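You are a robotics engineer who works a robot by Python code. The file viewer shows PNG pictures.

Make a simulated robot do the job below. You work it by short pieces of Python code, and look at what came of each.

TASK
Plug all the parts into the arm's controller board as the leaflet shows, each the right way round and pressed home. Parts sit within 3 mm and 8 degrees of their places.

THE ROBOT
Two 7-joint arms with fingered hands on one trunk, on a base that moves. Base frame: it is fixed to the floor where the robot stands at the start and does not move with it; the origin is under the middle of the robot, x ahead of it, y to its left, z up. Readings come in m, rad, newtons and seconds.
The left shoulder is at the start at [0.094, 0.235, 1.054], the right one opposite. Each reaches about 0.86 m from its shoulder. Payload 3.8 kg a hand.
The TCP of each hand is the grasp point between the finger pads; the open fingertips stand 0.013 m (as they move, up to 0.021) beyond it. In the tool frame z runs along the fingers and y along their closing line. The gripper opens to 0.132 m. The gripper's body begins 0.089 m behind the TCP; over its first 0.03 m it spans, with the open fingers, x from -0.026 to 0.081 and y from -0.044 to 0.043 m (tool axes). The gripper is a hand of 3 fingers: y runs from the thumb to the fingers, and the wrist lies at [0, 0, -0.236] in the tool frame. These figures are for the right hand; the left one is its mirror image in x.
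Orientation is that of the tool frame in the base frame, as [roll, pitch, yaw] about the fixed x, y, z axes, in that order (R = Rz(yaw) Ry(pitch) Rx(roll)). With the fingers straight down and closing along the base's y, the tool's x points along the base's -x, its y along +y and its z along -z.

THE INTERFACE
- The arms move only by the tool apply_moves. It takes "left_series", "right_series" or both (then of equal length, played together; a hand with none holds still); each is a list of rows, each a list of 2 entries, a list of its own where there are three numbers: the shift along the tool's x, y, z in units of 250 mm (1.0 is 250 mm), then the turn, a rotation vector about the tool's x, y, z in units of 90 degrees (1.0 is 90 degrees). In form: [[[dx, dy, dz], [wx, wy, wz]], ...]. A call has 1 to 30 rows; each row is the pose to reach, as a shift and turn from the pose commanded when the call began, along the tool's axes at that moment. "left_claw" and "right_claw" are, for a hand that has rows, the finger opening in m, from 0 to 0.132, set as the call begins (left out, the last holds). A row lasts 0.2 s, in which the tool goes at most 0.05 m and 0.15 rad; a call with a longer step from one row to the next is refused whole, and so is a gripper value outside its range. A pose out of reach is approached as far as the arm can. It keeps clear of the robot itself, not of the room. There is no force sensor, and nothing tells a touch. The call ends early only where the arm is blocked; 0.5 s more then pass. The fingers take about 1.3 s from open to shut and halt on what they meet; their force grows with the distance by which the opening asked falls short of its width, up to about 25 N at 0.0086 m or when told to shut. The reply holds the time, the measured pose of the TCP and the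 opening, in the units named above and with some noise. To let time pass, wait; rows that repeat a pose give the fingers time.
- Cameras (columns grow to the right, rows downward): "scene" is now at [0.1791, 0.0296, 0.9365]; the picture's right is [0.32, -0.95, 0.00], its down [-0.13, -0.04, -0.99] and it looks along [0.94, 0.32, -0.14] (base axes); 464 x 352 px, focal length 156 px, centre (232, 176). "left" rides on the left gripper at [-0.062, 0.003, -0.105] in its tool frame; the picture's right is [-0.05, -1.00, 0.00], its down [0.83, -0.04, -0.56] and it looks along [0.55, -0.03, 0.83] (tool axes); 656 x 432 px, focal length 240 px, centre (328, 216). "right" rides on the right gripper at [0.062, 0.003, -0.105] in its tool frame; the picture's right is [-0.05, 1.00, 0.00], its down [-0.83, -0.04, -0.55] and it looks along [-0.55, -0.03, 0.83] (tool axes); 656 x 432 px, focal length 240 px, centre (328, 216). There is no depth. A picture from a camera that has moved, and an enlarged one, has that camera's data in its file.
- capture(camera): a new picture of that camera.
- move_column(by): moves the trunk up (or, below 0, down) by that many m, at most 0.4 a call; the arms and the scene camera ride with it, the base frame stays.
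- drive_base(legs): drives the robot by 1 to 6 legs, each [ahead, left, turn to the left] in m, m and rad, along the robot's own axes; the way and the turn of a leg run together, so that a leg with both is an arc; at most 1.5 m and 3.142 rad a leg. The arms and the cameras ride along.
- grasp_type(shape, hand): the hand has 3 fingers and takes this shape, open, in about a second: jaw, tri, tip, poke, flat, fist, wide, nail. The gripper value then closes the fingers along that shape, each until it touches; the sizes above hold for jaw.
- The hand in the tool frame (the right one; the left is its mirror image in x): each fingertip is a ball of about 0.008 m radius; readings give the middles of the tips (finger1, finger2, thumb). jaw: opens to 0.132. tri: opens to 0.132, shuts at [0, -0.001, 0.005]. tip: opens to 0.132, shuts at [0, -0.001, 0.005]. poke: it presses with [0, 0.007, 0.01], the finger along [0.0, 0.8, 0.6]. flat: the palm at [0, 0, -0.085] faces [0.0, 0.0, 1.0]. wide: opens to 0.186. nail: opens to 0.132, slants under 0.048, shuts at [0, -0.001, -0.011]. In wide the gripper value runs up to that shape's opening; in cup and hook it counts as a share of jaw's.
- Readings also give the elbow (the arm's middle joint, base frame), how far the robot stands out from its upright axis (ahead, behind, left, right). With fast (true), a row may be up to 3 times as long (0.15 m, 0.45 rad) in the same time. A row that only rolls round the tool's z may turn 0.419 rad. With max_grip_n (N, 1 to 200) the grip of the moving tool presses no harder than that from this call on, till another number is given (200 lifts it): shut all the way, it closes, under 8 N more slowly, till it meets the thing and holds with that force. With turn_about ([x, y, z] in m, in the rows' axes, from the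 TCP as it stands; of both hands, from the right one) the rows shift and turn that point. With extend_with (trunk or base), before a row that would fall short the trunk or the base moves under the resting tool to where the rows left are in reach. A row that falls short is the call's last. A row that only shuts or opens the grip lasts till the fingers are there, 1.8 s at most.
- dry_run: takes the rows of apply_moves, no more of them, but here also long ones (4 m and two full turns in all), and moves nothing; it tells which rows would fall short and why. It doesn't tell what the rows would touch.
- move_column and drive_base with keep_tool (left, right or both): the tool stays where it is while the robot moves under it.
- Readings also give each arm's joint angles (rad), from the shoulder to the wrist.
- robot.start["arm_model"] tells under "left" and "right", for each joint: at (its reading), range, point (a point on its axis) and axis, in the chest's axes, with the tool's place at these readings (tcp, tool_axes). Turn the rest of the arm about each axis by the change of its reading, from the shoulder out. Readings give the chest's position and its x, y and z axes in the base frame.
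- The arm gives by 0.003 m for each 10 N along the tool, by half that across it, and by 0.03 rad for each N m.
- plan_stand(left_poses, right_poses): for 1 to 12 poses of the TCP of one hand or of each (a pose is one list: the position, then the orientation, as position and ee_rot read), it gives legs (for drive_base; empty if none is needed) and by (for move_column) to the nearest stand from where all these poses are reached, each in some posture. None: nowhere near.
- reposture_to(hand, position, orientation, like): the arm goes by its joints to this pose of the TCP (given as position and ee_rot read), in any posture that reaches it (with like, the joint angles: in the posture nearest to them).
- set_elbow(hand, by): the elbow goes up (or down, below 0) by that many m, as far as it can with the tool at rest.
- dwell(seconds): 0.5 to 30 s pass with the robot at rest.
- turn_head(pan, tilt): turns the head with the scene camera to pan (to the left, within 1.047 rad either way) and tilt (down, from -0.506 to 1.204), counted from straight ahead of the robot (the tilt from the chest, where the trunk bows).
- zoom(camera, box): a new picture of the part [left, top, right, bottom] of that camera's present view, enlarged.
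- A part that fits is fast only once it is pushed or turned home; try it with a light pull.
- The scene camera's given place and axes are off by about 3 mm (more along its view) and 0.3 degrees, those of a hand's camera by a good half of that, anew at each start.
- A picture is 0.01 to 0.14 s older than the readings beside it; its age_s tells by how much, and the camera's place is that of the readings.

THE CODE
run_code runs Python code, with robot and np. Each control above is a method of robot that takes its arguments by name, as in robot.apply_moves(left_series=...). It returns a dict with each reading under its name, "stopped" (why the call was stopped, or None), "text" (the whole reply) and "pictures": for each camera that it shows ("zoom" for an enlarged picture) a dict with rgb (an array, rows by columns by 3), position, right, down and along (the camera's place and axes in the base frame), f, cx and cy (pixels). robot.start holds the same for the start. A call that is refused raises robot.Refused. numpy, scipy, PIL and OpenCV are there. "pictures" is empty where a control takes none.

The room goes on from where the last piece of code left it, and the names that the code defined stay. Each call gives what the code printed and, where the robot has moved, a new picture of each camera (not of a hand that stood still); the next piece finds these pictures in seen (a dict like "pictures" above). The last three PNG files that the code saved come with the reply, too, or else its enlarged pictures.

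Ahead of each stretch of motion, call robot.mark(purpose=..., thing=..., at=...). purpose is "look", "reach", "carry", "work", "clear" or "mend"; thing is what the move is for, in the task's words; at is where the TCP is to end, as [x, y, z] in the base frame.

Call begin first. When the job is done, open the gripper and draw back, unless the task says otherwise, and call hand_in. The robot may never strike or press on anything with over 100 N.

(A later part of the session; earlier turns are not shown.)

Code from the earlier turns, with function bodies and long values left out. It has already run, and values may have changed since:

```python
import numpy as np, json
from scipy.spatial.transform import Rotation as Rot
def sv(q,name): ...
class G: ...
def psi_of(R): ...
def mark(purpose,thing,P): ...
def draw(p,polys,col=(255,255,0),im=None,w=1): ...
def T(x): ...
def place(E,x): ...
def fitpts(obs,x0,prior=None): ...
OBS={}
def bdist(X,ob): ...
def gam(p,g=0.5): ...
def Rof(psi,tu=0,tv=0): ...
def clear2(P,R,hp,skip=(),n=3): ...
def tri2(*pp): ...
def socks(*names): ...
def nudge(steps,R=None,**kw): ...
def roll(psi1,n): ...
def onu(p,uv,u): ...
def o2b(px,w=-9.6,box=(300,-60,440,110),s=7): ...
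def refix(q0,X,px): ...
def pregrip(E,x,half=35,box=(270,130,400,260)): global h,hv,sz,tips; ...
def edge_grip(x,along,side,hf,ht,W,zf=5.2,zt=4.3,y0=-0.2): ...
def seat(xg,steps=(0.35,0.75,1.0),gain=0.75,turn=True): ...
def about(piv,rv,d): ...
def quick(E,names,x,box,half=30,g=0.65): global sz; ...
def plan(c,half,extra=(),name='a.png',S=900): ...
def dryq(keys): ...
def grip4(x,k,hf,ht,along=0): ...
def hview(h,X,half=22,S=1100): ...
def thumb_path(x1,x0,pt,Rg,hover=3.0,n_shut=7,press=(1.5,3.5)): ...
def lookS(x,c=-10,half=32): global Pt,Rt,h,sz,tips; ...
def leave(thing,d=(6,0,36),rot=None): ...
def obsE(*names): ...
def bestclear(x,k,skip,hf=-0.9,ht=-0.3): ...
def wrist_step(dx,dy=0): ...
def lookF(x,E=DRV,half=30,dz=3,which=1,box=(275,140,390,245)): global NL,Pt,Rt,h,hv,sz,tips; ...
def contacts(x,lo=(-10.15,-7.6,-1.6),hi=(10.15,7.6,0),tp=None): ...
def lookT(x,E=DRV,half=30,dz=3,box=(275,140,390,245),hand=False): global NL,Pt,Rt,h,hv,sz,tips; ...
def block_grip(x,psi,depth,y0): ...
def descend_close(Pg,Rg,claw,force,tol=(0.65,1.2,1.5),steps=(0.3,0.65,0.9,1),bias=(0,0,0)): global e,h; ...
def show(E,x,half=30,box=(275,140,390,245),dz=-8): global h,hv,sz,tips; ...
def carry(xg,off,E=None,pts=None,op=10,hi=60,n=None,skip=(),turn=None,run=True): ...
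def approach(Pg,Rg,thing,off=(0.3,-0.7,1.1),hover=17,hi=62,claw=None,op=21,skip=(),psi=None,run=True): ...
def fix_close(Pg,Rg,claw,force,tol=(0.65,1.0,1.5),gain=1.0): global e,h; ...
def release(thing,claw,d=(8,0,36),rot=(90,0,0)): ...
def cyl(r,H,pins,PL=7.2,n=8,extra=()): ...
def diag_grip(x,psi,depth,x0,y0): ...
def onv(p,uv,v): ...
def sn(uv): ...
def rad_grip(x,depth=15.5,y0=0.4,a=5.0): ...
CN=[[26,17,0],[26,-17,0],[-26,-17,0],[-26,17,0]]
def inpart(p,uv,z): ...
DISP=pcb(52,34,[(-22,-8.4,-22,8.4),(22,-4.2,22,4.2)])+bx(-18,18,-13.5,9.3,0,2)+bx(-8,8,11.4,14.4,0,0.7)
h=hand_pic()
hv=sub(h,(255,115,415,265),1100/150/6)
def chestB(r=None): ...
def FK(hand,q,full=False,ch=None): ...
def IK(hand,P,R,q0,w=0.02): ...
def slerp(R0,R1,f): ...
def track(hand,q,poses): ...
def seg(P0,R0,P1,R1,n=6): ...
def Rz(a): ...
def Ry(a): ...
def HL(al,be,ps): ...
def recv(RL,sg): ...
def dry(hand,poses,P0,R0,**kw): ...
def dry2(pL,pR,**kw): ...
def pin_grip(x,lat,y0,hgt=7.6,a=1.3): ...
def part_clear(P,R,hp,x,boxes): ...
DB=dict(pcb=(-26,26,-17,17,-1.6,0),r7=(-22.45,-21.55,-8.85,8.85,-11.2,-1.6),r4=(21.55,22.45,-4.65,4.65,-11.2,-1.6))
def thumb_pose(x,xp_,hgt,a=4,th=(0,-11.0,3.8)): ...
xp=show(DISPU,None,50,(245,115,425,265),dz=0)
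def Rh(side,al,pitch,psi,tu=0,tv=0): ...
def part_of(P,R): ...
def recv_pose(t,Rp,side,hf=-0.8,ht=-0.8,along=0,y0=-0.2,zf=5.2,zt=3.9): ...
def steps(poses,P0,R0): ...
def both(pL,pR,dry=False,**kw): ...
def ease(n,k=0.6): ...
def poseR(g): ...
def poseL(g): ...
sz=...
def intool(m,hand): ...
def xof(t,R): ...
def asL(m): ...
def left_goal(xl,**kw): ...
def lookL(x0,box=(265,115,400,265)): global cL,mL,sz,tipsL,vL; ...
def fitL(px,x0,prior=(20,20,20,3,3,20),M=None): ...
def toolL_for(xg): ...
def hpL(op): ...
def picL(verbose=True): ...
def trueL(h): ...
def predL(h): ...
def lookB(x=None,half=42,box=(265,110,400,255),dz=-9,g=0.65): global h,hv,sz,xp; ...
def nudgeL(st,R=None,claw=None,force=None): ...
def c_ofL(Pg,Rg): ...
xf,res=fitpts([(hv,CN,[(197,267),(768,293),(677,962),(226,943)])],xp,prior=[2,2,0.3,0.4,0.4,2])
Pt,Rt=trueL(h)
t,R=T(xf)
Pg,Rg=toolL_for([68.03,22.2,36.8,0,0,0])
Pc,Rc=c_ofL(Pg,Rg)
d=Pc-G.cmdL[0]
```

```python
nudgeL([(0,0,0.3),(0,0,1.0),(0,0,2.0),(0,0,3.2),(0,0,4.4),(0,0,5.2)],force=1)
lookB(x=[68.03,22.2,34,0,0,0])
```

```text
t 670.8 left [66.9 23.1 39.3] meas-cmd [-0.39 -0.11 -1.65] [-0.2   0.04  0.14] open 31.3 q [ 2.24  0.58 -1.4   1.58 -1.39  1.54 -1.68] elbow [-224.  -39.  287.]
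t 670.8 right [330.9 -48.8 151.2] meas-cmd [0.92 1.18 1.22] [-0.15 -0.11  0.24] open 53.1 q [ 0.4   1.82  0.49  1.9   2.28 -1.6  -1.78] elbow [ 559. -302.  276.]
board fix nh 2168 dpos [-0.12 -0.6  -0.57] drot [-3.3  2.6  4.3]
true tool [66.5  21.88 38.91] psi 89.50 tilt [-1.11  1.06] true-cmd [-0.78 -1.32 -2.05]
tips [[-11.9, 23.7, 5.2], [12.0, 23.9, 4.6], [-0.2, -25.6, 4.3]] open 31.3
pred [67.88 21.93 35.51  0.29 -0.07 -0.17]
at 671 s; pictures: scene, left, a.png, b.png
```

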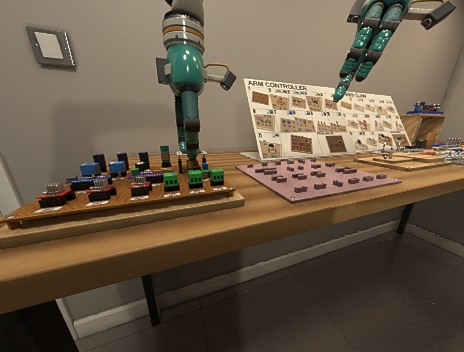

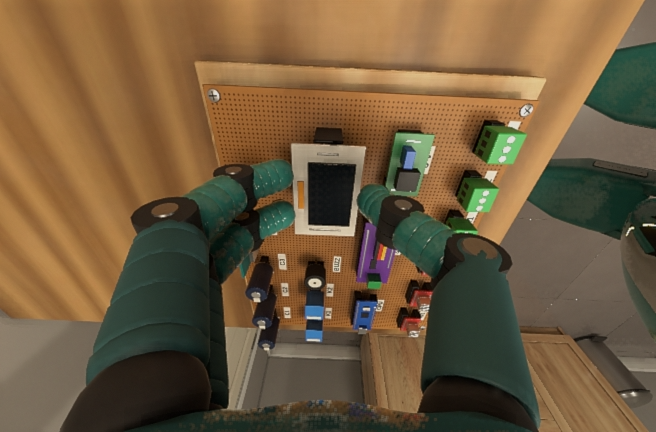

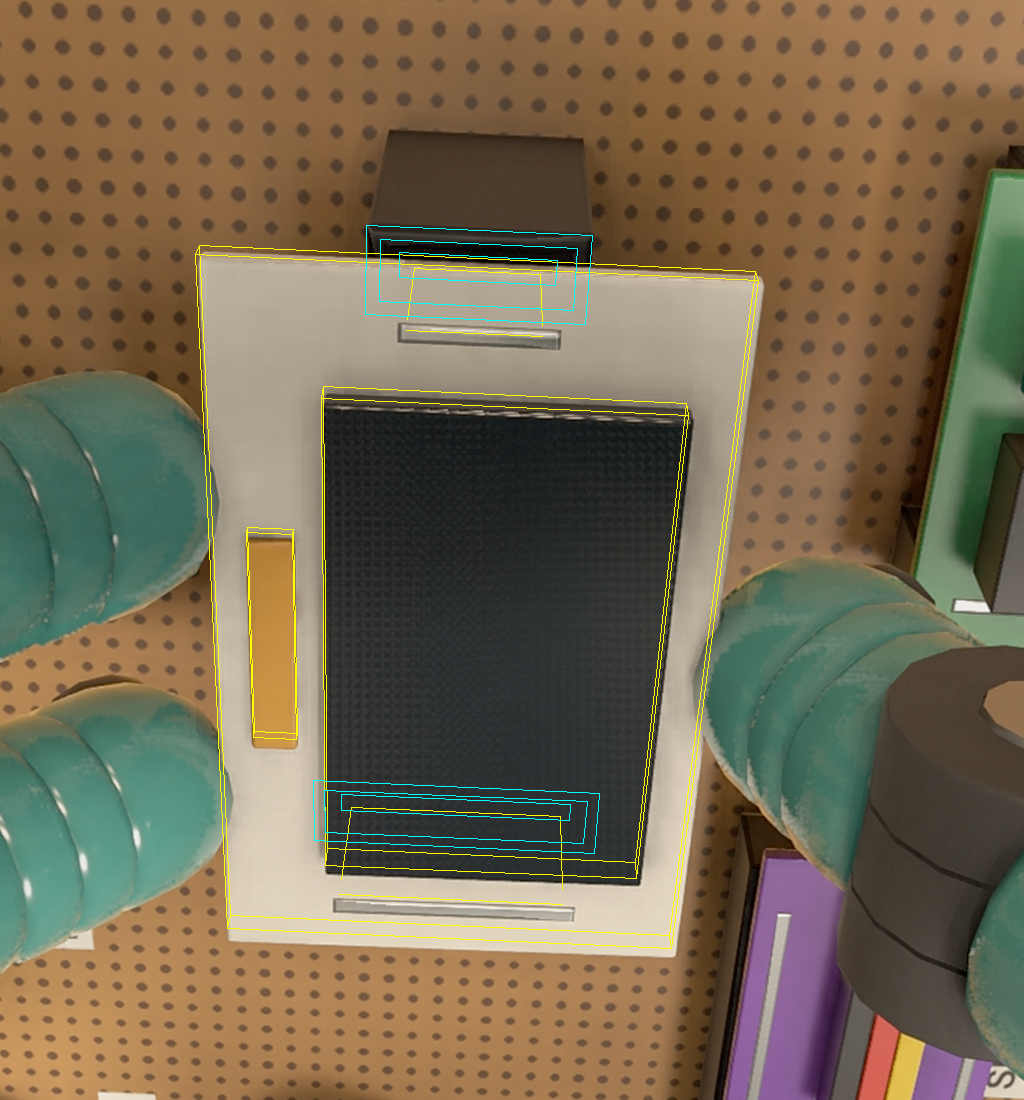

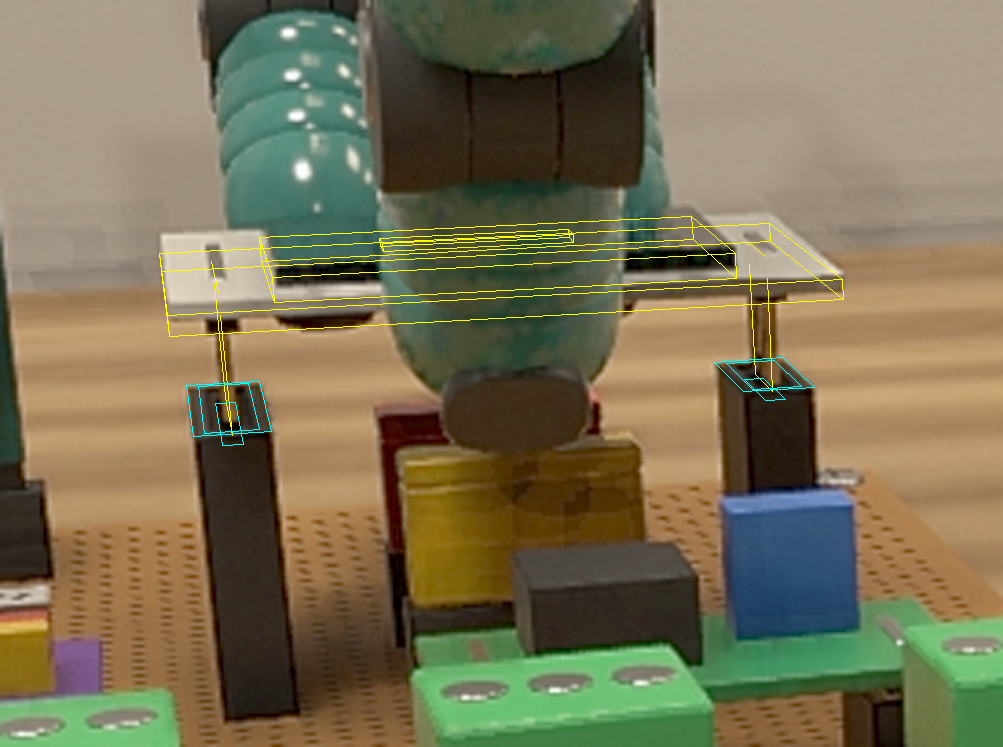

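```python
nudgeL([(0.1,0.15,-0.8),(0.1,0.2,-1.3)])
mark('clear','display',G.cmdL[0]+[0,0,20])
nudgeL([(0,0,0),(0,0,0),(0,0,3),(0,0,11),(0,0,20)],claw=40,force=200)
lookB(x=[68.03,22.2,34.7,0,0,0]);sv(gam(hv,0.65),'c.png')
```

```text
t 671.4 left [66.8 23.3 38.8] meas-cmd [-0.63 -0.13 -0.85] [-0.2   0.04  0.14] open 31.3 q [ 2.24  0.58 -1.4   1.58 -1.39  1.54 -1.68] elbow [-224.  -39.  287.]
t 671.4 right [330.8 -48.8 151.2] meas-cmd [0.82 1.16 1.22] [-0.19 -0.24  0.09] open 53.1 q [ 0.4   1.82  0.49  1.9   2.28 -1.6  -1.78] elbow [ 559. -302.  276.]
t 673.4 left [66.2 22.9 58.7] meas-cmd [-1.17 -0.53 -0.95] [-0.2   0.04  0.14] open 39.4 q [ 2.26  0.59 -1.38  1.57 -1.36  1.57 -1.68] elbow [-221.  -43.  295.]
t 673.4 right [330.8 -48.9 151.2] meas-cmd [0.84 1.06 1.22] [-0.21 -0.33  0.17] open 53.1 q [ 0.4   1.82  0.49  1.9   2.28 -1.6  -1.78] elbow [ 559. -302.  276.]
board fix nh 2443 dpos [ 0.42 -1.   -0.61] drot [-3.   1.8  4.5]
true tool [66.44 21.28 58.22] psi 89.51 tilt [-1.07  1.07] true-cmd [-0.94 -2.13 -1.44]
tips [[-11.8, 27.8, 5.7], [11.6, 28.1, 4.9], [-0.2, -29.8, 4.8]] open 39.4
pred [67.83 21.33 54.83  0.31 -0.11 -0.15]
at 673 s; pictures: scene, left, a.png, b.png, c.png
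```

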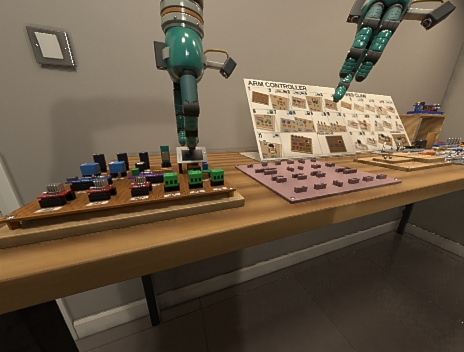

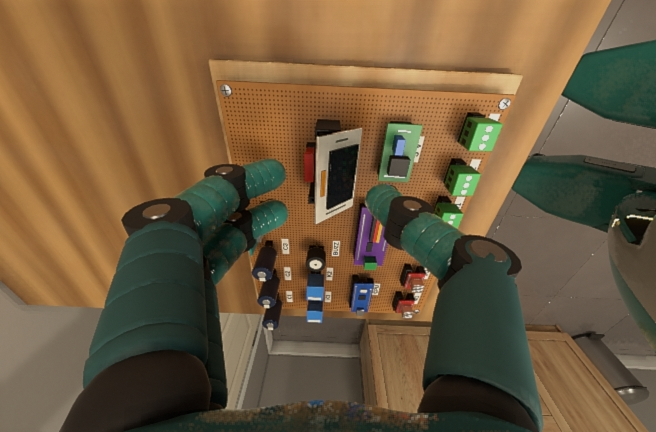

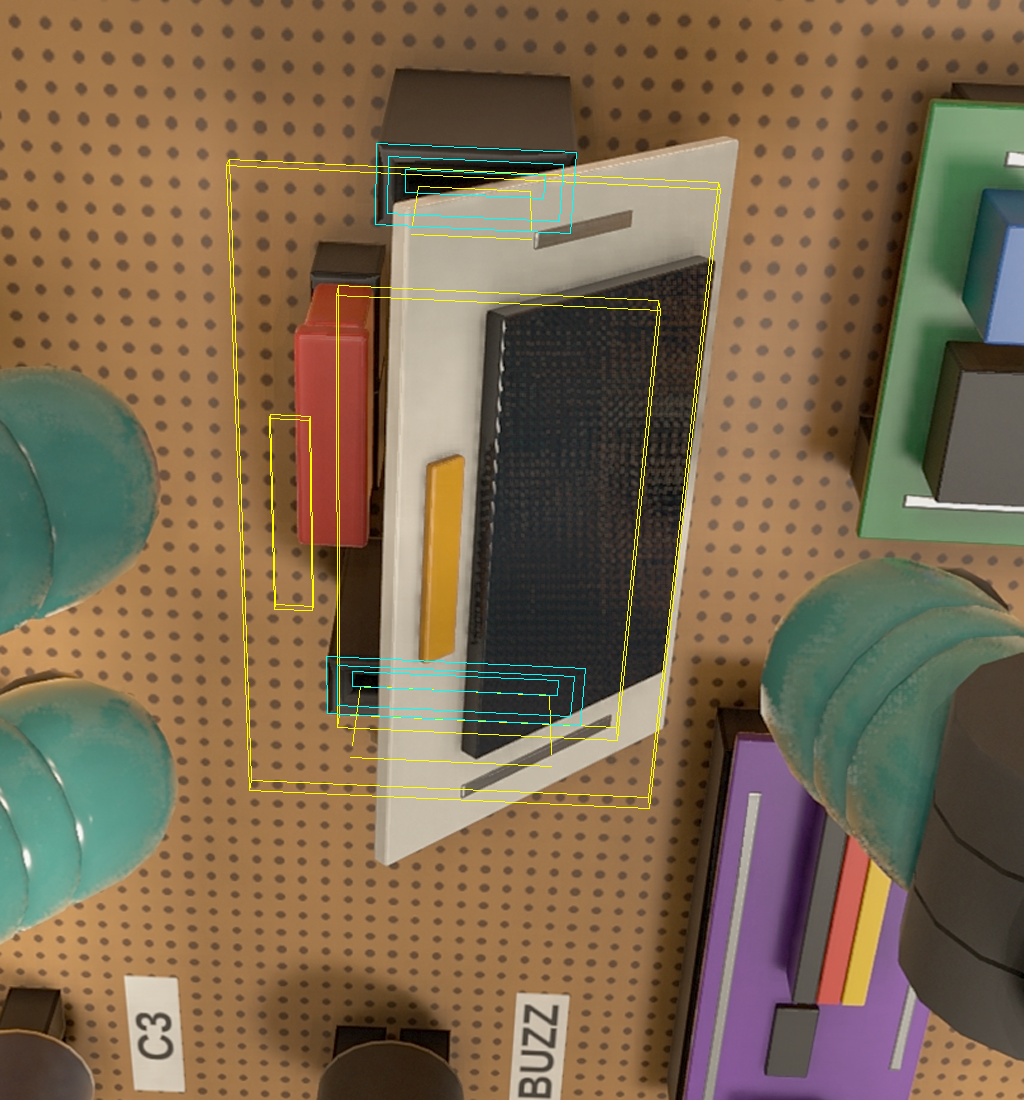

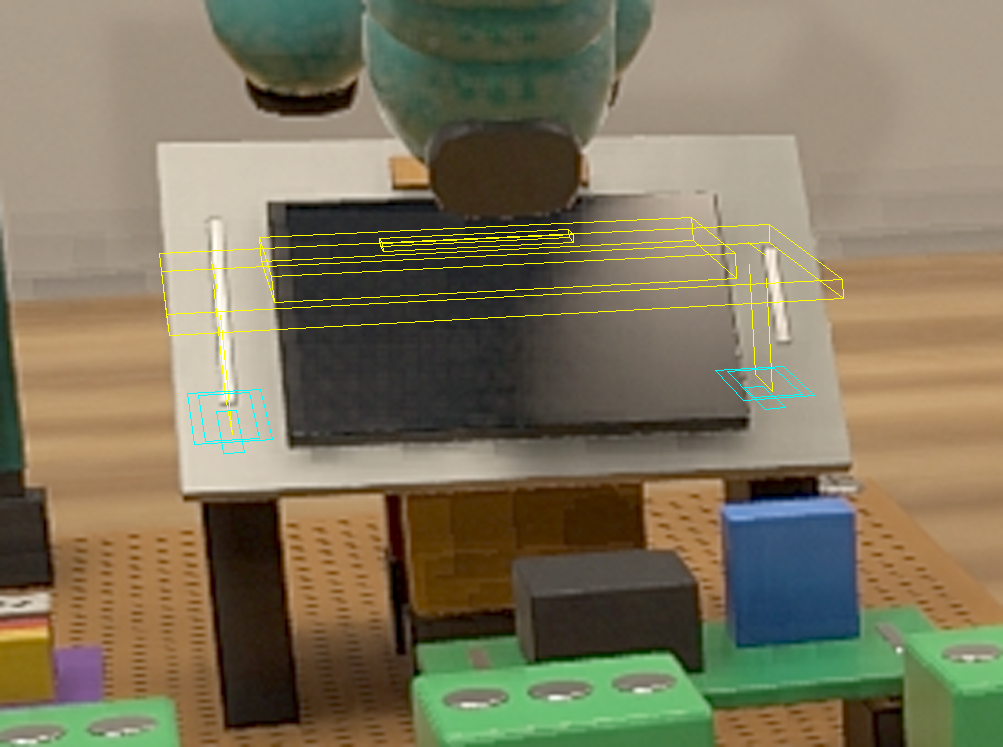

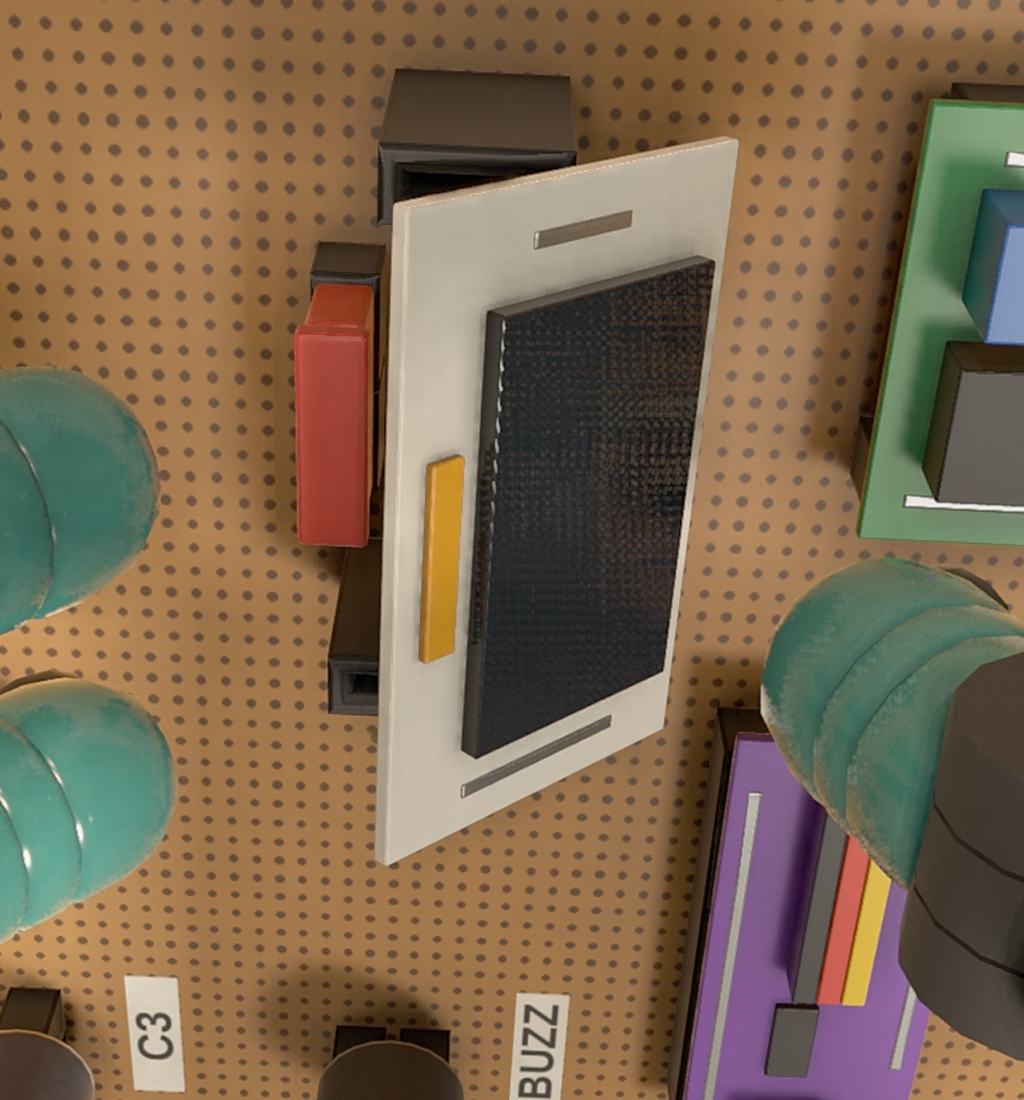

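```python
CN=[[26,17,0],[26,-17,0],[-26,-17,0],[-26,17,0]]
xt,res=fitpts([(hv,CN,[(408,211),(739,141),(664,727),(388,864)]),(sz,CN,[(794,136),(850,465),(183,493),(158,143)])],[68,16,33,35,0,0])
print(xt.round(2),res.round(2))
draw(hv,socks('sdispL','sdispR'),col=(0,255,255),im=draw(gam(hv,0.65),place(DISP,xt))).save('a.png')
draw(sz,socks('sdispL','sdispR'),col=(0,255,255),im=draw(gam(sz,0.65),place(DISP,xt))).save('b.png')
t,R=T(xt)
for p in [(-22,8.85,-11.2),(-22,-8.85,-11.2),(22,4.65,-11.2),(22,-4.65,-11.2),(-22,0,-11.2),(22,0,-11.2),(0,17,0),(0,-17,0),(0,-17,-1.6)]: print(p,(t+R@np.array(p)).round(2))
print({k:v for k,v in OBS.items()})
```

```text
[68.09 14.71 32.61 45.25  1.41 -0.7 ] [-0.06 -0.15  0.06 -0.15  0.02  0.16 -0.15  0.29  0.16 -0.07  0.3   0.06 -0.16  0.18 -0.21  0.03]
(-22, 8.85, -11.2) [46.24 29.16 31.55]
(-22, -8.85, -11.2) [45.77 16.7  18.98]
(22, 4.65, -11.2) [90.11 25.67 27.48]
(22, -4.65, -11.2) [89.87 19.12 20.88]
(-22, 0, -11.2) [46.01 22.93 25.26]
(22, 0, -11.2) [89.99 22.39 24.18]
(0, 17, 0) [68.54 26.67 44.67]
(0, -17, 0) [67.65  2.74 20.54]
(0, -17, -1.6) [67.64  3.88 19.41]
{'sdispL': (array([46.  , 22.2 , 11.75]), array([ 2.95, 11.35, 11.75]), 0), 'sdispR': (array([90.  , 22.2 , 11.75]), array([ 3.  ,  7.4 , 11.75]), 0), 'sF10': (array([68.  , 33.  ,  4.25]), array([9.8 , 2.9 , 4.25]), 0), 'sF20': (array([68.  , 11.  ,  4.25]), array([9.8 , 2.9 , 4.25]), 0), 's5Va': (array([ 61.  , -24.  ,   4.25]), array([2.9 , 9.25, 4.25]), 0), 's5Vb': (array([ 91.  , -24.  ,   4.25]), array([2.9 , 6.25, 4.25]), 0), 'sRAD': (array([20.  , 70.  ,  4.25]), array([9.2 , 2.9 , 4.25]), 0), 'sSVa': (array([ 5.  , -7.9 ,  4.25]), array([26.25,  2.9 ,  4.25]), 0), 'sSVb': (array([  5.  , -28.1 ,   4.25]), array([14.3 ,  2.9 ,  4.25]), 0), 'sCPa': (array([-72.  ,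 -10.4 ,   4.25]), array([21.25,  2.9 ,  4.25]), 0), 'sCPb': (array([-72.  , -25.6 ,   4.25]), array([17.3 ,  2.9 ,  4.25]), 0), 'sBZ': (array([-18.  ,  28.  ,   4.25]), array([2.9 , 6.7 , 4.25]), 0), 'sC0': (array([-90.  ,  70.  ,   4.25]), array([6.65, 2.9 , 4.25]), 0), 'sC1': (array([-54.  ,  70.  ,   4.25]), array([6.65, 2.9 , 4.25]), 0), 'sC2': (array([-18.  ,  70.  ,   4.25]), array([6.65, 2.9 , 4.25]), 0), 'sK0a': (array([-95.  ,  28.  ,   4.25]), array([2.9 , 7.3 , 4.25]), 0), 'sK0b': (array([-81.  ,  28.  ,   4.25]), array([2.9 , 4.8 , 4.25]), 0), 'sK1a': (array([-59.  ,  28.  ,   4.25]), array([2.9 , 7.3 , 4.25]), 0), 'sK1b': (array([-45.  ,  28.  ,   4.25]), array([2.9 , 4.8 , 4.25]), 0), 'sM0a': (array([-84.  , -57.65,   4.25]), array([11.25,  2.9 ,  4.25]), 0), 'sM0b': (array([-84.  , -70.35,   4.25]), array([8.65, 2.9 , 4.25]), 0), 'sM1a': (array([-44.  , -57.65,   4.25]), array([11.25,  2.9 ,  4.25]), 0), 'sM1b': (array([-44.  , -70.35,   4.25]), array([8.65, 2.9 , 4.25]), 0), 'sM2a': (array([ -4.  , -57.65,   4.25]), array([11.25,  2.9 ,  4.25]), 0), 'sM2b': (array([ -4.  , -70.35,   4.25]), array([8.65, 2.9 , 4.25]), 0), 'sX0': (array([ 32.  , -68.  ,   4.25]), array([9.3 , 3.5 , 4.25]), 0), 'sX1': (array([ 62.  , -68.  ,   4.25]), array([9.3 , 3.5 , 4.25]), 0), 'sX2': (array([ 92.  , -68.  ,   4.25]), array([9.3 , 3.5 , 4.25]), 0), 'board': (array([ 0.,  0., -1.]), array([112.,  90.,   1.]), 0), 'tray': (array([315.  ,  -2.6 , -21.55]), array([130.  , 111.  ,   3.45]), 0), 'yelholder': (array([260.  , -92.8 , -13.85]), array([9.8 , 2.9 , 4.25]), 0), 'yellow': (array([68.05, 11.13, 14.5 ]), array([9.55, 2.9 , 6.  ]), 0), 'redholder': (array([220.  , -92.8 , -13.85]), array([9.8 , 2.9 , 4.25]), 0), 'h1': (array([230.  ,  27.2 , -13.85]), array([26.5 ,  3.1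 ,  4.25]), 0), 'h2': (array([230.  ,   7.3 , -13.85]), array([14.3 ,  3.1 ,  4.25]), 0), 'hD0a': (array([220.  , -31.  , -13.85]), array([11.25,  2.9 ,  4.25]), 0), 'hD0b': (array([220.  , -43.7 , -13.85]), array([8.65, 2.9 , 4.25]), 0), 'hD1a': (array([268.  , -31.  , -13.85]), array([11.25,  2.9 ,  4.25]), 0), 'hD1b': (array([268.  , -43.7 , -13.85]), array([8.65, 2.9 , 4.25]), 0), 'hD2a': (array([316.  , -31.  , -13.85]), array([11.25,  2.9 ,  4.25]), 0), 'hD2b': (array([316.  , -43.7 , -13.85]), array([8.65, 2.9 , 4.25]), 0), 'red': (array([68.05, 33.13, 14.5 ]), array([9.55, 2.95, 6.  ]), 0), 'hNa': (array([400.05, -30.25, -13.85]), array([21.45,  3.  ,  4.25]), 0), 'hNb': (array([400.05, -45.45, -13.85]), array([17.5 ,  3.  ,  4.25]), 0), 'pur.0': (array([  5.03, -17.95,  10.4 ]), array([30. , 12.5,  2. ]), 0), 'pur.1': (array([-16.97, -17.95,  16.9 ]), array([4. , 5. , 4.5]), 0), 'pur.2': (array([ 19.03, -17.95,  14.9 ]), array([13. ,  3.8,  2.5]), 0), 'hSL': (array([378.  ,  77.3 , -13.85]), array([ 3.  , 11.35,  4.25]), 0), 'hSR': (array([422.  ,  77.3 , -13.85]), array([3.  , 7.4 , 4.25]), 0), 'nanoH.0': (array([-71.97, -17.95,  10.4 ]), array([22.,  9.,  2.]), 0), 'nanoH.1': (array([-89.67, -17.95,  14.5 ]), array([4.3 , 3.75, 2.1 ]), 0), 'nanoH.2': (array([-57.82, -17.95,  13.5 ]), array([1.85, 3.  , 1.1 ]), 0), 'hBa': (array([290.  ,  17.2 , -13.85]), array([3.  , 9.25, 4.25]), 0), 'hBb': (array([320.  ,  17.2 , -13.85]), array([3.  , 6.25, 4.25]), 0), 'buck.0': (array([ 76. , -24. ,  11.6]), array([18.85, 10.4 ,  0.8 ]), 0), 'buck.1': (array([ 70.05, -24.  ,  15.9 ]), array([5.95, 6.  , 3.5 ]), 0), 'buck.2': (array([ 83.7 , -21.  ,  17.35]), array([4.7 , 2.4 , 4.95]), 0), 'M1.0': (array([-84. , -64. ,  11.3]), array([10.15,  7.6 ,  0.8 ]), 0), 'M1.1': (array([-81.95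, -64.  ,  16.9 ]), array([4.55, 4.5 , 4.8 ]), 0), 'M3.0': (array([ -4. , -64. ,  11.3]), array([10.15,  7.6 ,  0.8 ]), 0), 'M3.1': (array([ -1.95, -64.  ,  16.9 ]), array([4.55, 4.5 , 4.8 ]), 0), 'M2.0': (array([-44. , -64. ,  11.3]), array([10.15,  7.6 ,  0.8 ]), 0), 'M2.1': (array([-41.95, -64.  ,  16.9 ]), array([4.55, 4.5 , 4.8 ]), 0), 'X1': (array([ 32. , -68. ,  15.5]), array([7.9, 7. , 7. ]), 0), 'hT1': (array([380. , -92.7, -13.9]), array([9.5, 3.5, 4.3]), 0), 'X2': (array([ 62. , -68. ,  15.5]), array([7.9, 7. , 7. ]), 0), 'hT2': (array([420. , -92.7, -13.9]), array([9.5, 3.5, 4.3]), 0), 'X3': (array([ 92. , -68. ,  15.5]), array([7.9, 7. , 7. ]), 0), 'hR0': (array([370. ,  17.2, -13.9]), array([10. ,  7.5,  4.3]), 0), 'K1': (array([-88. ,  28. ,  16.2]), array([9.5, 7.5, 7.7]), 0), 'hR1': (array([418. ,  17.2, -13.9]), array([10. ,  7.5,  4.3]), 0), 'K2': (array([-52. ,  28. ,  16.2]), array([9.5, 7.5, 7.7]), 0), 'hBZ': (array([300.  , -92.75, -13.9 ]), array([3.  , 6.75, 4.3 ]), 0), 'BZ': (array([-18. ,  28. ,  14.5]), array([8.5, 8.5, 6. ]), 0), 'hC0': (array([215.  ,  77.25, -13.9 ]), array([6.75, 3.  , 4.3 ]), 0), 'C1': (array([-90.,  70.,  21.]), array([ 8. ,  8. , 12.5]), 0), 'hC1': (array([257.  ,  77.25, -13.9 ]), array([6.75, 3.  , 4.3 ]), 0), 'C2': (array([-54.,  70.,  21.]), array([ 8. ,  8. , 12.5]), 0), 'hC2': (array([299.  ,  77.25, -13.9 ]), array([6.75, 3.  , 4.3 ]), 0), 'C3': (array([-18.,  70.,  21.]), array([ 8. ,  8. , 12.5]), 0), 'RAD': (array([20.  , 68.7 , 26.25]), array([ 8.  ,  2.15, 17.75]), 0)}
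at 673 s; pictures: a.png, b.png
```

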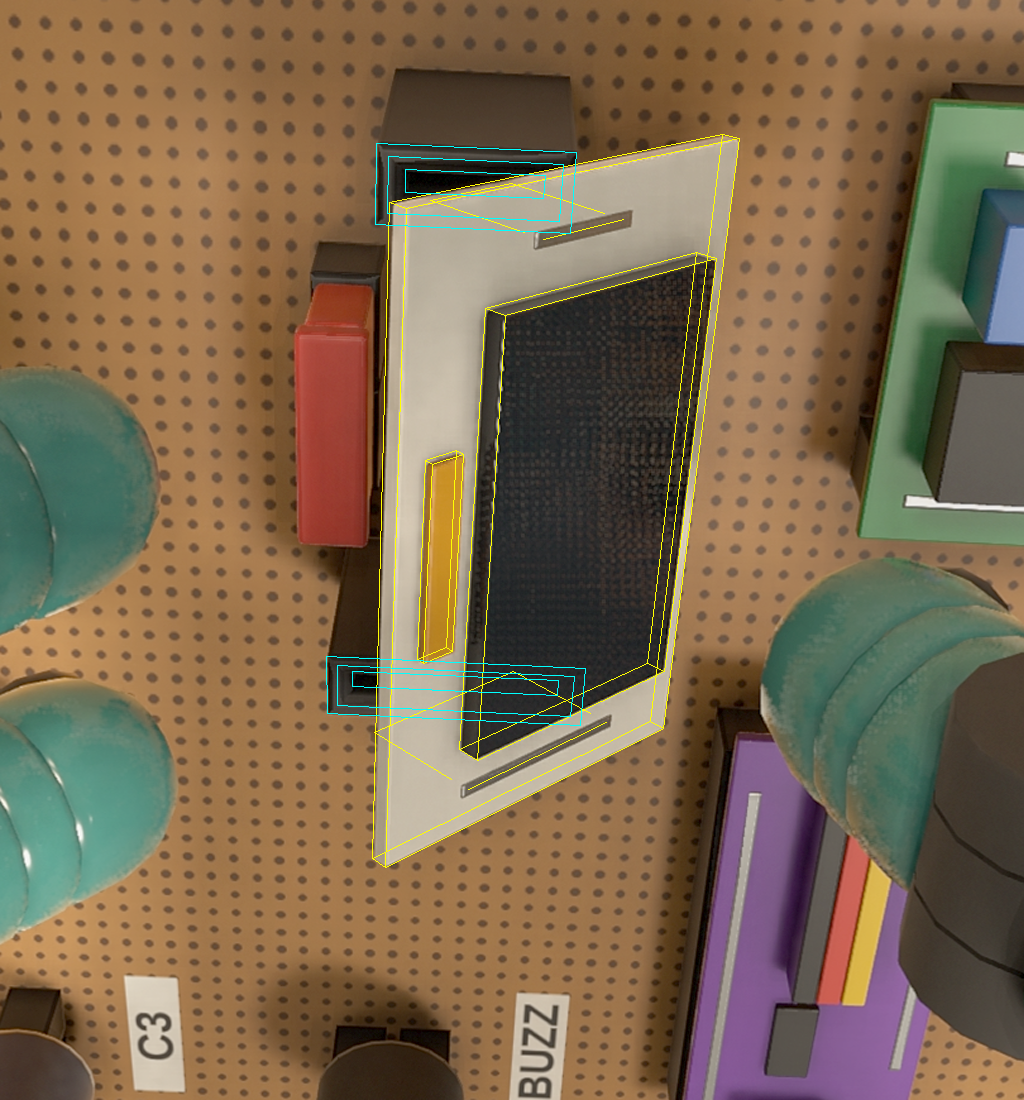

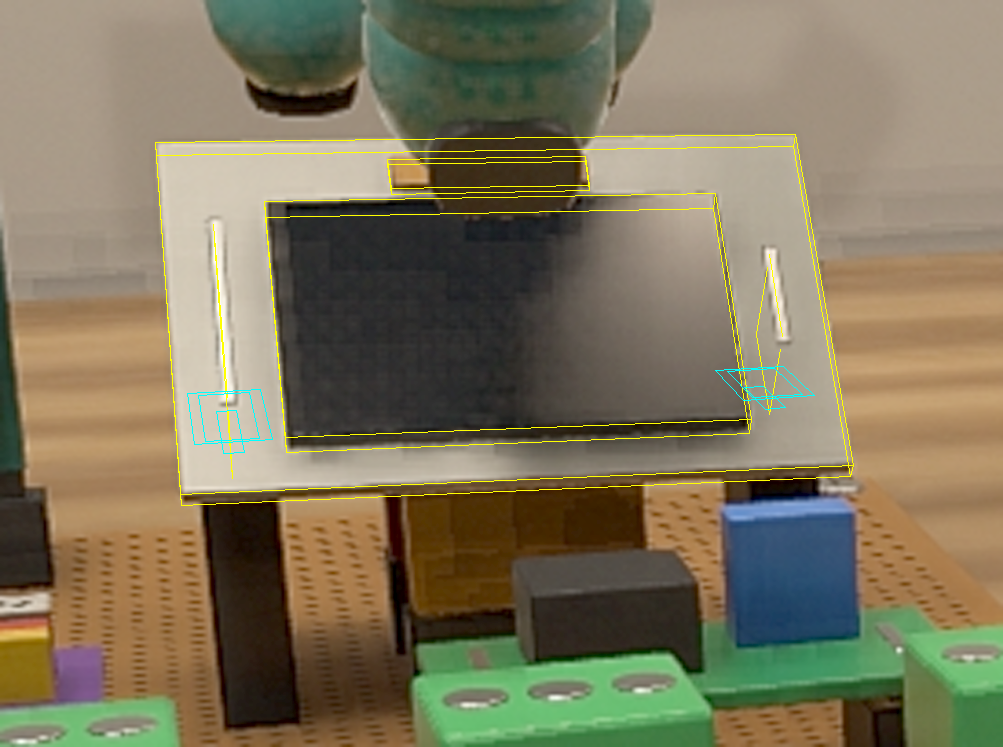

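```python
DB2=dict(DB,scr=(-18,18,-13.5,9.3,0,2),flex=(-8,8,11.4,14.4,0,0.6))
OP=26.5;hp=hpL(OP);Rg=Rof(180)
def xphi(ph):
    s=ph/45.25
    R=Rot.from_euler('xyz',[ph,1.41*s,-0.7*s],degrees=True).as_matrix()
    piv=np.array([68,22.2+0.46*s,23.4+1.32*s**3])
    return xof(piv+R@np.array([0,0,11.2]),R)
print(xphi(45.25).round(2),xphi(0))
from scipy.optimize import brentq
def contact(P,x):
    t,Rp=T(x);X=(np.array([P+Rg@c for c,_,_ in hp])-t)@Rp;rr=np.array([r for _,r,_ in hp])
    d=bdist(X,(np.array([0,0,-.8]),np.array([26,17,.8]),0))-rr;i=d.argmin();return d[i],X[i],hp[i][2]
SW=[]
for ph in [45.25,40,35,30,25,20,15,10,5,0]:
    x=xphi(ph);yc=11.8+2.5*ph/45
    def f(z):
        d,X,n=contact(np.array([66.4,z[0],z[1]]),x);return d
    best=None
    for v in np.arange(4,26,0.1):
        w=70
        for k in range(30):
            d,X,n=contact(np.array([66.4,v,w]),x);w-=d
            if abs(d)<0.01:break
        if best is None or abs(X[1]-yc)<best[0]: best=(abs(X[1]-yc),v,w,X,n)
    P=np.array([66.4,best[1],best[2]]);SW.append(P)
    print(ph,P.round(2),best[3].round(1),best[4],part_clear(P,Rg,hp,x,DB2),clear2(P,Rg,hp,n=2))
```

```text
[68.1  14.7  32.6  45.25  1.41 -0.7 ] [68.  22.2 34.6  0.   0.   0. ]
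45.25 [66.4   9.6  57.18] [-25.5  14.3   0.9] f1n [('pcb', 0.0, 'f1n'), ('r7', 4.7, 'f1n'), ('r4', 11.4, 'thn'), ('scr', 4.6, 'f1'), ('flex', 10.1, 'f1')] [(19.0, 'sdispL', 'f1n'), (20.0, 'sdispR', 'thn')]
40 [66.4 11.  56.3] [-25.4  14.1   0.9] f1n [('pcb', 0.0, 'f1n'), ('r7', 4.2, 'f1n'), ('r4', 10.5, 'thn'), ('scr', 4.0, 'f1'), ('flex', 10.0, 'f1')] [(18.1, 'sdispL', 'f1n'), (18.9, 'sdispR', 'thn')]
35 [66.4  12.2  55.39] [-25.4  13.7   0.9] f1n [('pcb', 0.0, 'f1n'), ('r7', 3.8, 'f1n'), ('r4', 9.6, 'thn'), ('scr', 3.4, 'f1'), ('flex', 9.9, 'f1')] [(17.2, 'sdispL', 'f1n'), (17.8, 'sdispR', 'thn')]
30 [66.4  13.4  54.51] [-25.3  13.4   0.9] f1n [('pcb', 0.0, 'f1n'), ('r7', 3.4, 'f1n'), ('r4', 8.8, 'thn'), ('scr', 2.9, 'f1'), ('flex', 9.8, 'f1')] [(16.4, 'sdispL', 'f1n'), (16.7, 'sdispR', 'thn')]
25 [66.4  14.6  53.64] [-25.3  13.2   0.9] f1n [('pcb', 0.0, 'f1n'), ('r7', 3.1, 'f1n'), ('r4', 7.9, 'thn'), ('scr', 2.5, 'f1'), ('flex', 9.8, 'f1')] [(15.5, 'sdispL', 'f1n'), (15.8, 'sdispR', 'thn')]
20 [66.4  15.7  52.72] [-25.2  13.    0.9] f1n [('pcb', 0.0, 'f1n'), ('r7', 2.7, 'f1n'), ('r4', 7.0, 'thn'), ('scr', 2.0, 'f1'), ('flex', 9.8, 'f1')] [(14.6, 'sdispL', 'f1n'), (14.9, 'sdispR', 'thn')]
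15 [66.4  16.7  51.76] [-25.2  12.7   0.9] f1n [('pcb', 0.0, 'f1n'), ('r7', 2.4, 'f1n'), ('r4', 5.7, 'thn'), ('scr', 1.6, 'f1'), ('flex', 9.7, 'f1')] [(13.6, 'sdispL', 'f1n'), (13.9, 'sdispR', 'thn')]
10 [66.4  20.7  51.36] [-24.1  12.3   0.9] f1n [('pcb', 0.0, 'f1n'), ('r7', 3.6, 'f1n'), ('r4', 4.5, 'thn'), ('scr', 2.3, 'f1'), ('flex', 9.6, 'f1')] [(13.2, 'sdispL', 'f1n'), (13.5, 'sdispR', 'thn')]
5 [66.4  21.6  50.33] [-24.1  12.1   0.9] f1n [('pcb', 0.0, 'f1n'), ('r7', 3.4, 'f1n'), ('r4', 3.5, 'thn'), ('scr', 1.4, 'th'), ('flex', 9.6, 'f1')] [(12.2, 'sdispL', 'f1n'), (12.5, 'sdispR', 'thn')]
0 [66.4  22.3  49.25] [-24.   11.8   0.9] f1n [('pcb', -0.0, 'f1n'), ('r7', 3.1, 'f2n'), ('r4', 2.5, 'thn'), ('scr', 0.3, 'th'), ('flex', 9.5, 'f1')] [(11.1, 'sdispL', 'f2n'), (11.4, 'sdispR', 'thn')]
at 673 s; pictures: none, as the robot has not moved
```

```python
OP=24.5;hp=hpL(OP)
Pt,Rt=trueL(G.hL);Pg=np.array([66.9,7.3,58.8])
Pc,Rc=c_ofL(Pg,Rg);P0,R0=G.cmdL
n=14;e=ease(n,0.25);poses=[]
for i,f in enumerate(e):
    s=(i+1)/n
    P=P0+(Pc-P0)*f+np.array([0,0,7.5*min(1,np.sin(np.pi*s)*1.6)])
    poses.append((P,slerp(R0,Rc,f)))
print(steps(poses,P0,R0))
for i,(P,R) in enumerate(poses):
    op=max(OP,40-(i+1)*8);Ptt=P+(Pt-P0)
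    print(i,Ptt.round(1),round(psi_of(R)),part_clear(Ptt,R,hpL(op),xt,DB2)[0],clear2(Ptt,R,hpL(op),n=2))
print(both(poses,None,dry=True))
```

```text
(np.float64(2.8), np.float64(0.14))
0 [66.5 20.5 60.9] 94 ('pcb', 12.2, 'f2') [(26.4, 'sdispL', 'f2n'), (26.8, 'RAD', 'f2n')]
1 [66.5 19.7 63.5] 100 ('pcb', 9.9, 'f2') [(26.5, 'sdispL', 'f2n'), (29.3, 'red', 'f1n')]
2 [66.5 18.8 65.8] 105 ('pcb', 10.4, 'f2') [(28.3, 'sdispL', 'f2n'), (30.9, 'RAD', 'f2d')]
3 [66.6 17.8 65.9] 112 ('pcb', 8.9, 'f2n') [(28.2, 'sdispL', 'f2n'), (30.9, 'RAD', 'f2d')]
4 [66.6 16.7 65.9] 119 ('pcb', 7.0, 'f2n') [(28.2, 'sdispL', 'f2n'), (31.4, 'red', 'f1n')]
5 [66.6 15.5 66. ] 127 ('pcb', 6.5, 'f2n') [(28.2, 'sdispL', 'f2n'), (31.2, 'red', 'f1n')]
6 [66.7 14.3 66. ] 135 ('pcb', 7.5, 'f2n') [(28.1, 'sdispL', 'f2n'), (31.1, 'red', 'f1n')]
7 [66.7 13.  66.1] 143 ('pcb', 9.5, 'f1n') [(28.1, 'sdispL', 'f2n'), (31.2, 'red', 'f1n')]
8 [66.8 11.9 66.1] 150 ('pcb', 7.9, 'f1n') [(28.1, 'sdispL', 'f2n'), (31.5, 'red', 'f1n')]
9 [66.8 10.8 66.2] 158 ('pcb', 7.1, 'f1n') [(28.2, 'sdispL', 'f2n'), (30.9, 'sdispR', 'thn')]
10 [66.8  9.8 66.2] 164 ('pcb', 6.5, 'f1n') [(28.1, 'sdispL', 'f1n'), (30.4, 'sdispR', 'thn')]
11 [66.8  8.9 63.9] 170 ('pcb', 4.8, 'f1n') [(25.9, 'sdispL', 'f1n'), (27.8, 'sdispR', 'thn')]
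12 [66.9  8.1 61.4] 175 ('pcb', 2.8, 'f1n') [(23.3, 'sdispL', 'f1n'), (25.1, 'sdispR', 'thn')]
13 [66.9  7.3 58.8] 180 ('pcb', 2.7, 'f1n') [(20.6, 'sdispL', 'f1n'), (22.2, 'sdispR', 'thn')]
every row is in reach
left fingertips at the last pose, as now bent (base frame): [[0.689, 0.382, 0.898], [0.665, 0.386, 0.899], [0.667, 0.327, 0.899]]
at 673 s; pictures: scene
```

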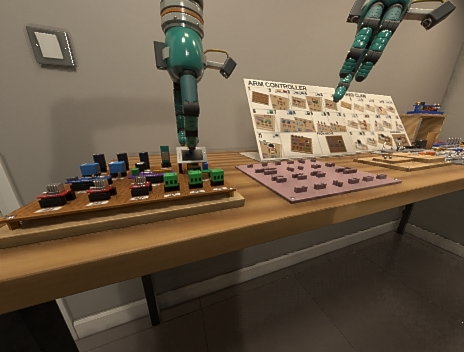

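```python
Pg=np.array([66.9,6.6,59.8]);Pc,Rc=c_ofL(Pg,Rg)
poses=[]
for i,f in enumerate(e):
    s=(i+1)/n
    poses.append((P0+(Pc-P0)*f+np.array([0,0,7*min(1,np.sin(np.pi*s)*1.6)]),slerp(R0,Rc,f)))
mark('reach','display',Pg)
both(poses,None,left_claw=OP/1000)
lookB(x=xt,box=(245,120,415,275),dz=-2)
```

```text
t 676.7 left [66.3  9.2 60.7] meas-cmd [-1.58  0.46 -0.53] [-0.11 -0.09  0.02] open 25.8 q [ 2.37  0.62 -1.5   1.62 -1.24  1.46 -0.1 ] elbow [-226.  -52.  321.]
t 676.7 right [330.9 -48.7 151.2] meas-cmd [0.9  1.28 1.22] [-0.21 -0.33  0.17] open 53.1 q [ 0.41  1.82  0.5   1.9   2.28 -1.6  -1.78] elbow [ 556. -303.  271.]
board fix nh 2411 dpos [ 0.1  -1.93 -0.61] drot [-1.2 -4.7  4.7]
true tool [67.14  7.14 60.19] psi 180.13 tilt [0.18 0.16] true-cmd [-0.69 -1.59 -1.05]
tips [[-11.9, 20.1, 4.9], [11.8, 21.2, 4.4], [0.1, -21.2, 4.5]] open 25.8
pred [67.15  8.59 56.82 -0.94 -1.35 90.47]
at 677 s; pictures: scene, left, a.png, b.png
```

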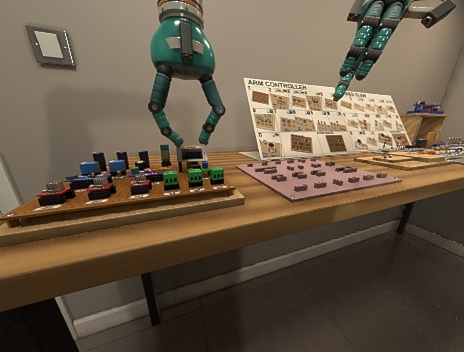

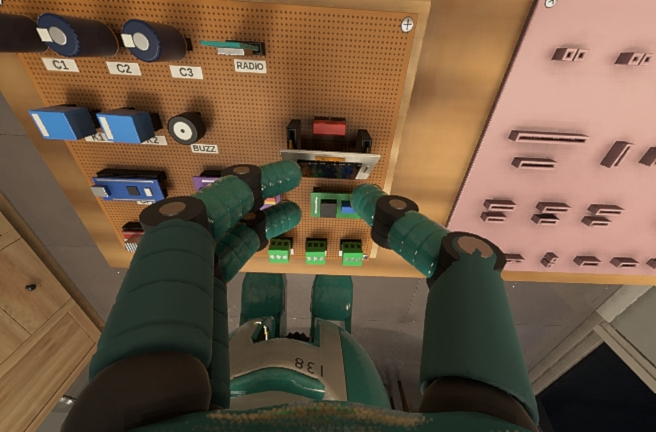

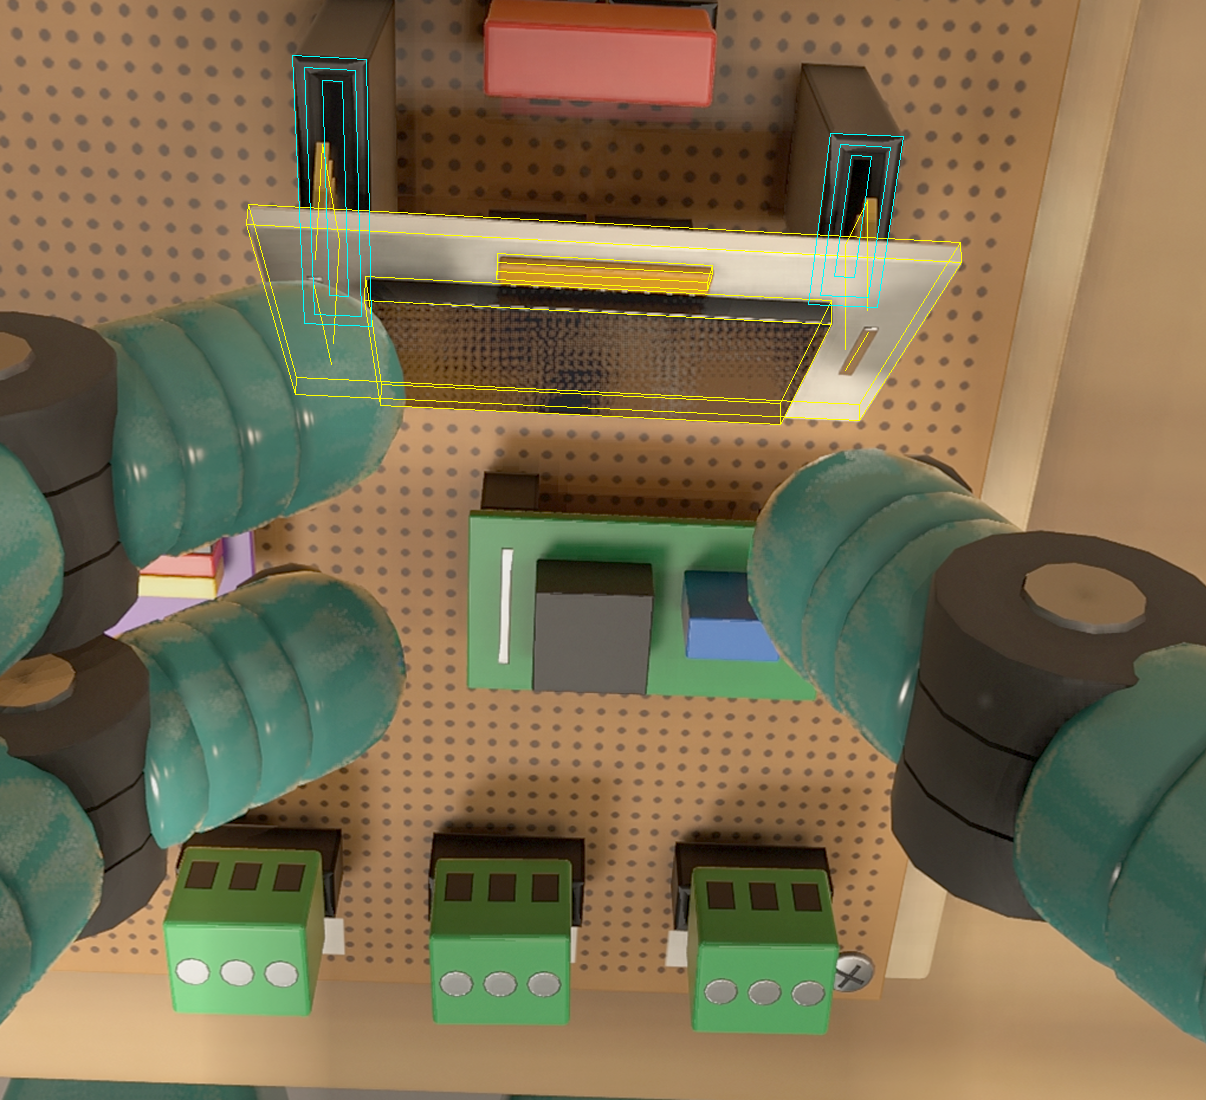

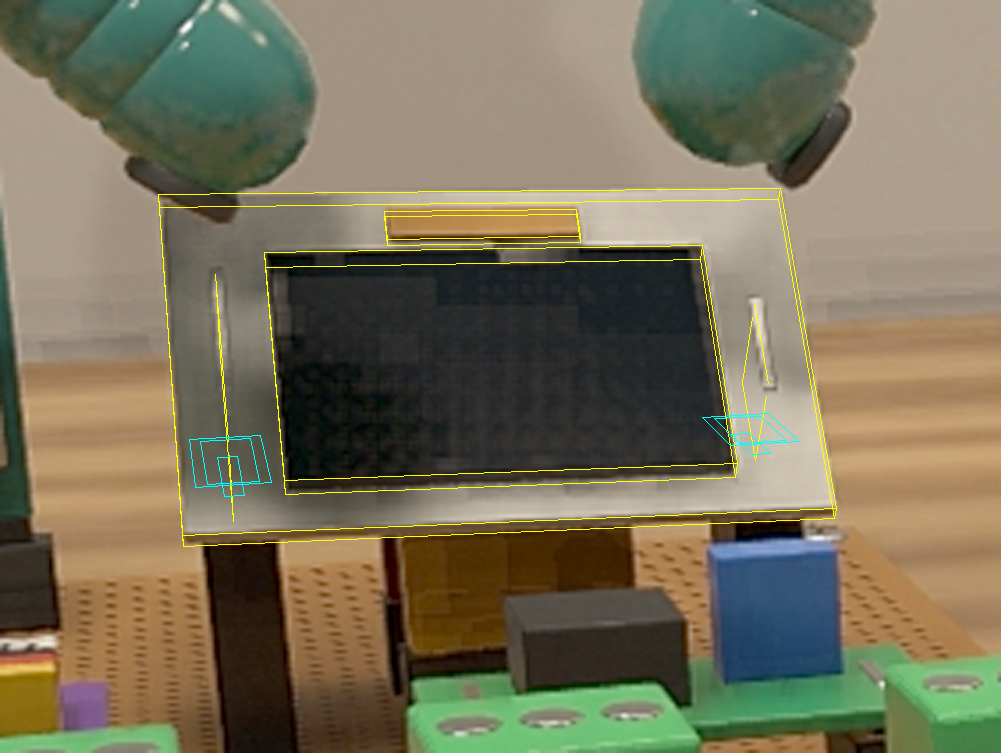

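```python
Pt,Rt=trueL(G.hL)
way=[(66.9,8.4,58.6),(66.9,9.7,57.2),(66.9,11.1,56.2),(66.9,12.5,55.2),(66.9,14,54.1),(66.9,15.4,53.2),(66.9,16.8,52.4)]
mark('work','display',way[-1])
nudgeL([np.array(w)-Pt for w in way])
lookB(x=xphi(17),box=(245,110,415,265),dz=-2)
```

```text
t 678.5 left [67.5 19.5 51.5] meas-cmd [-0.09  1.16 -1.94] [-0.11 -0.09  0.13] open 25.8 q [ 2.35  0.61 -1.51  1.58 -1.26  1.45 -0.13] elbow [-225.  -47.  313.]
t 678.5 right [330.9 -48.8 151.2] meas-cmd [0.92 1.18 1.22] [-0.21 -0.33  0.17] open 53.1 q [ 0.41  1.82  0.5   1.9   2.28 -1.6  -1.78] elbow [ 556. -303.  271.]
board fix nh 2309 dpos [-0.79 -1.94 -0.12] drot [-1.4 -4.8  5.4]
true tool [67.55 17.47 51.49] psi 180.06 tilt [0.18 0.15] true-cmd [-0.05 -0.91 -1.97]
tips [[-11.9, 20.1, 4.9], [11.8, 21.2, 4.4], [0.1, -21.2, 4.5]] open 25.8
pred [67.56 18.93 48.12 -0.94 -1.33 90.4 ]
at 678 s; pictures: scene, left, a.png, b.png
```

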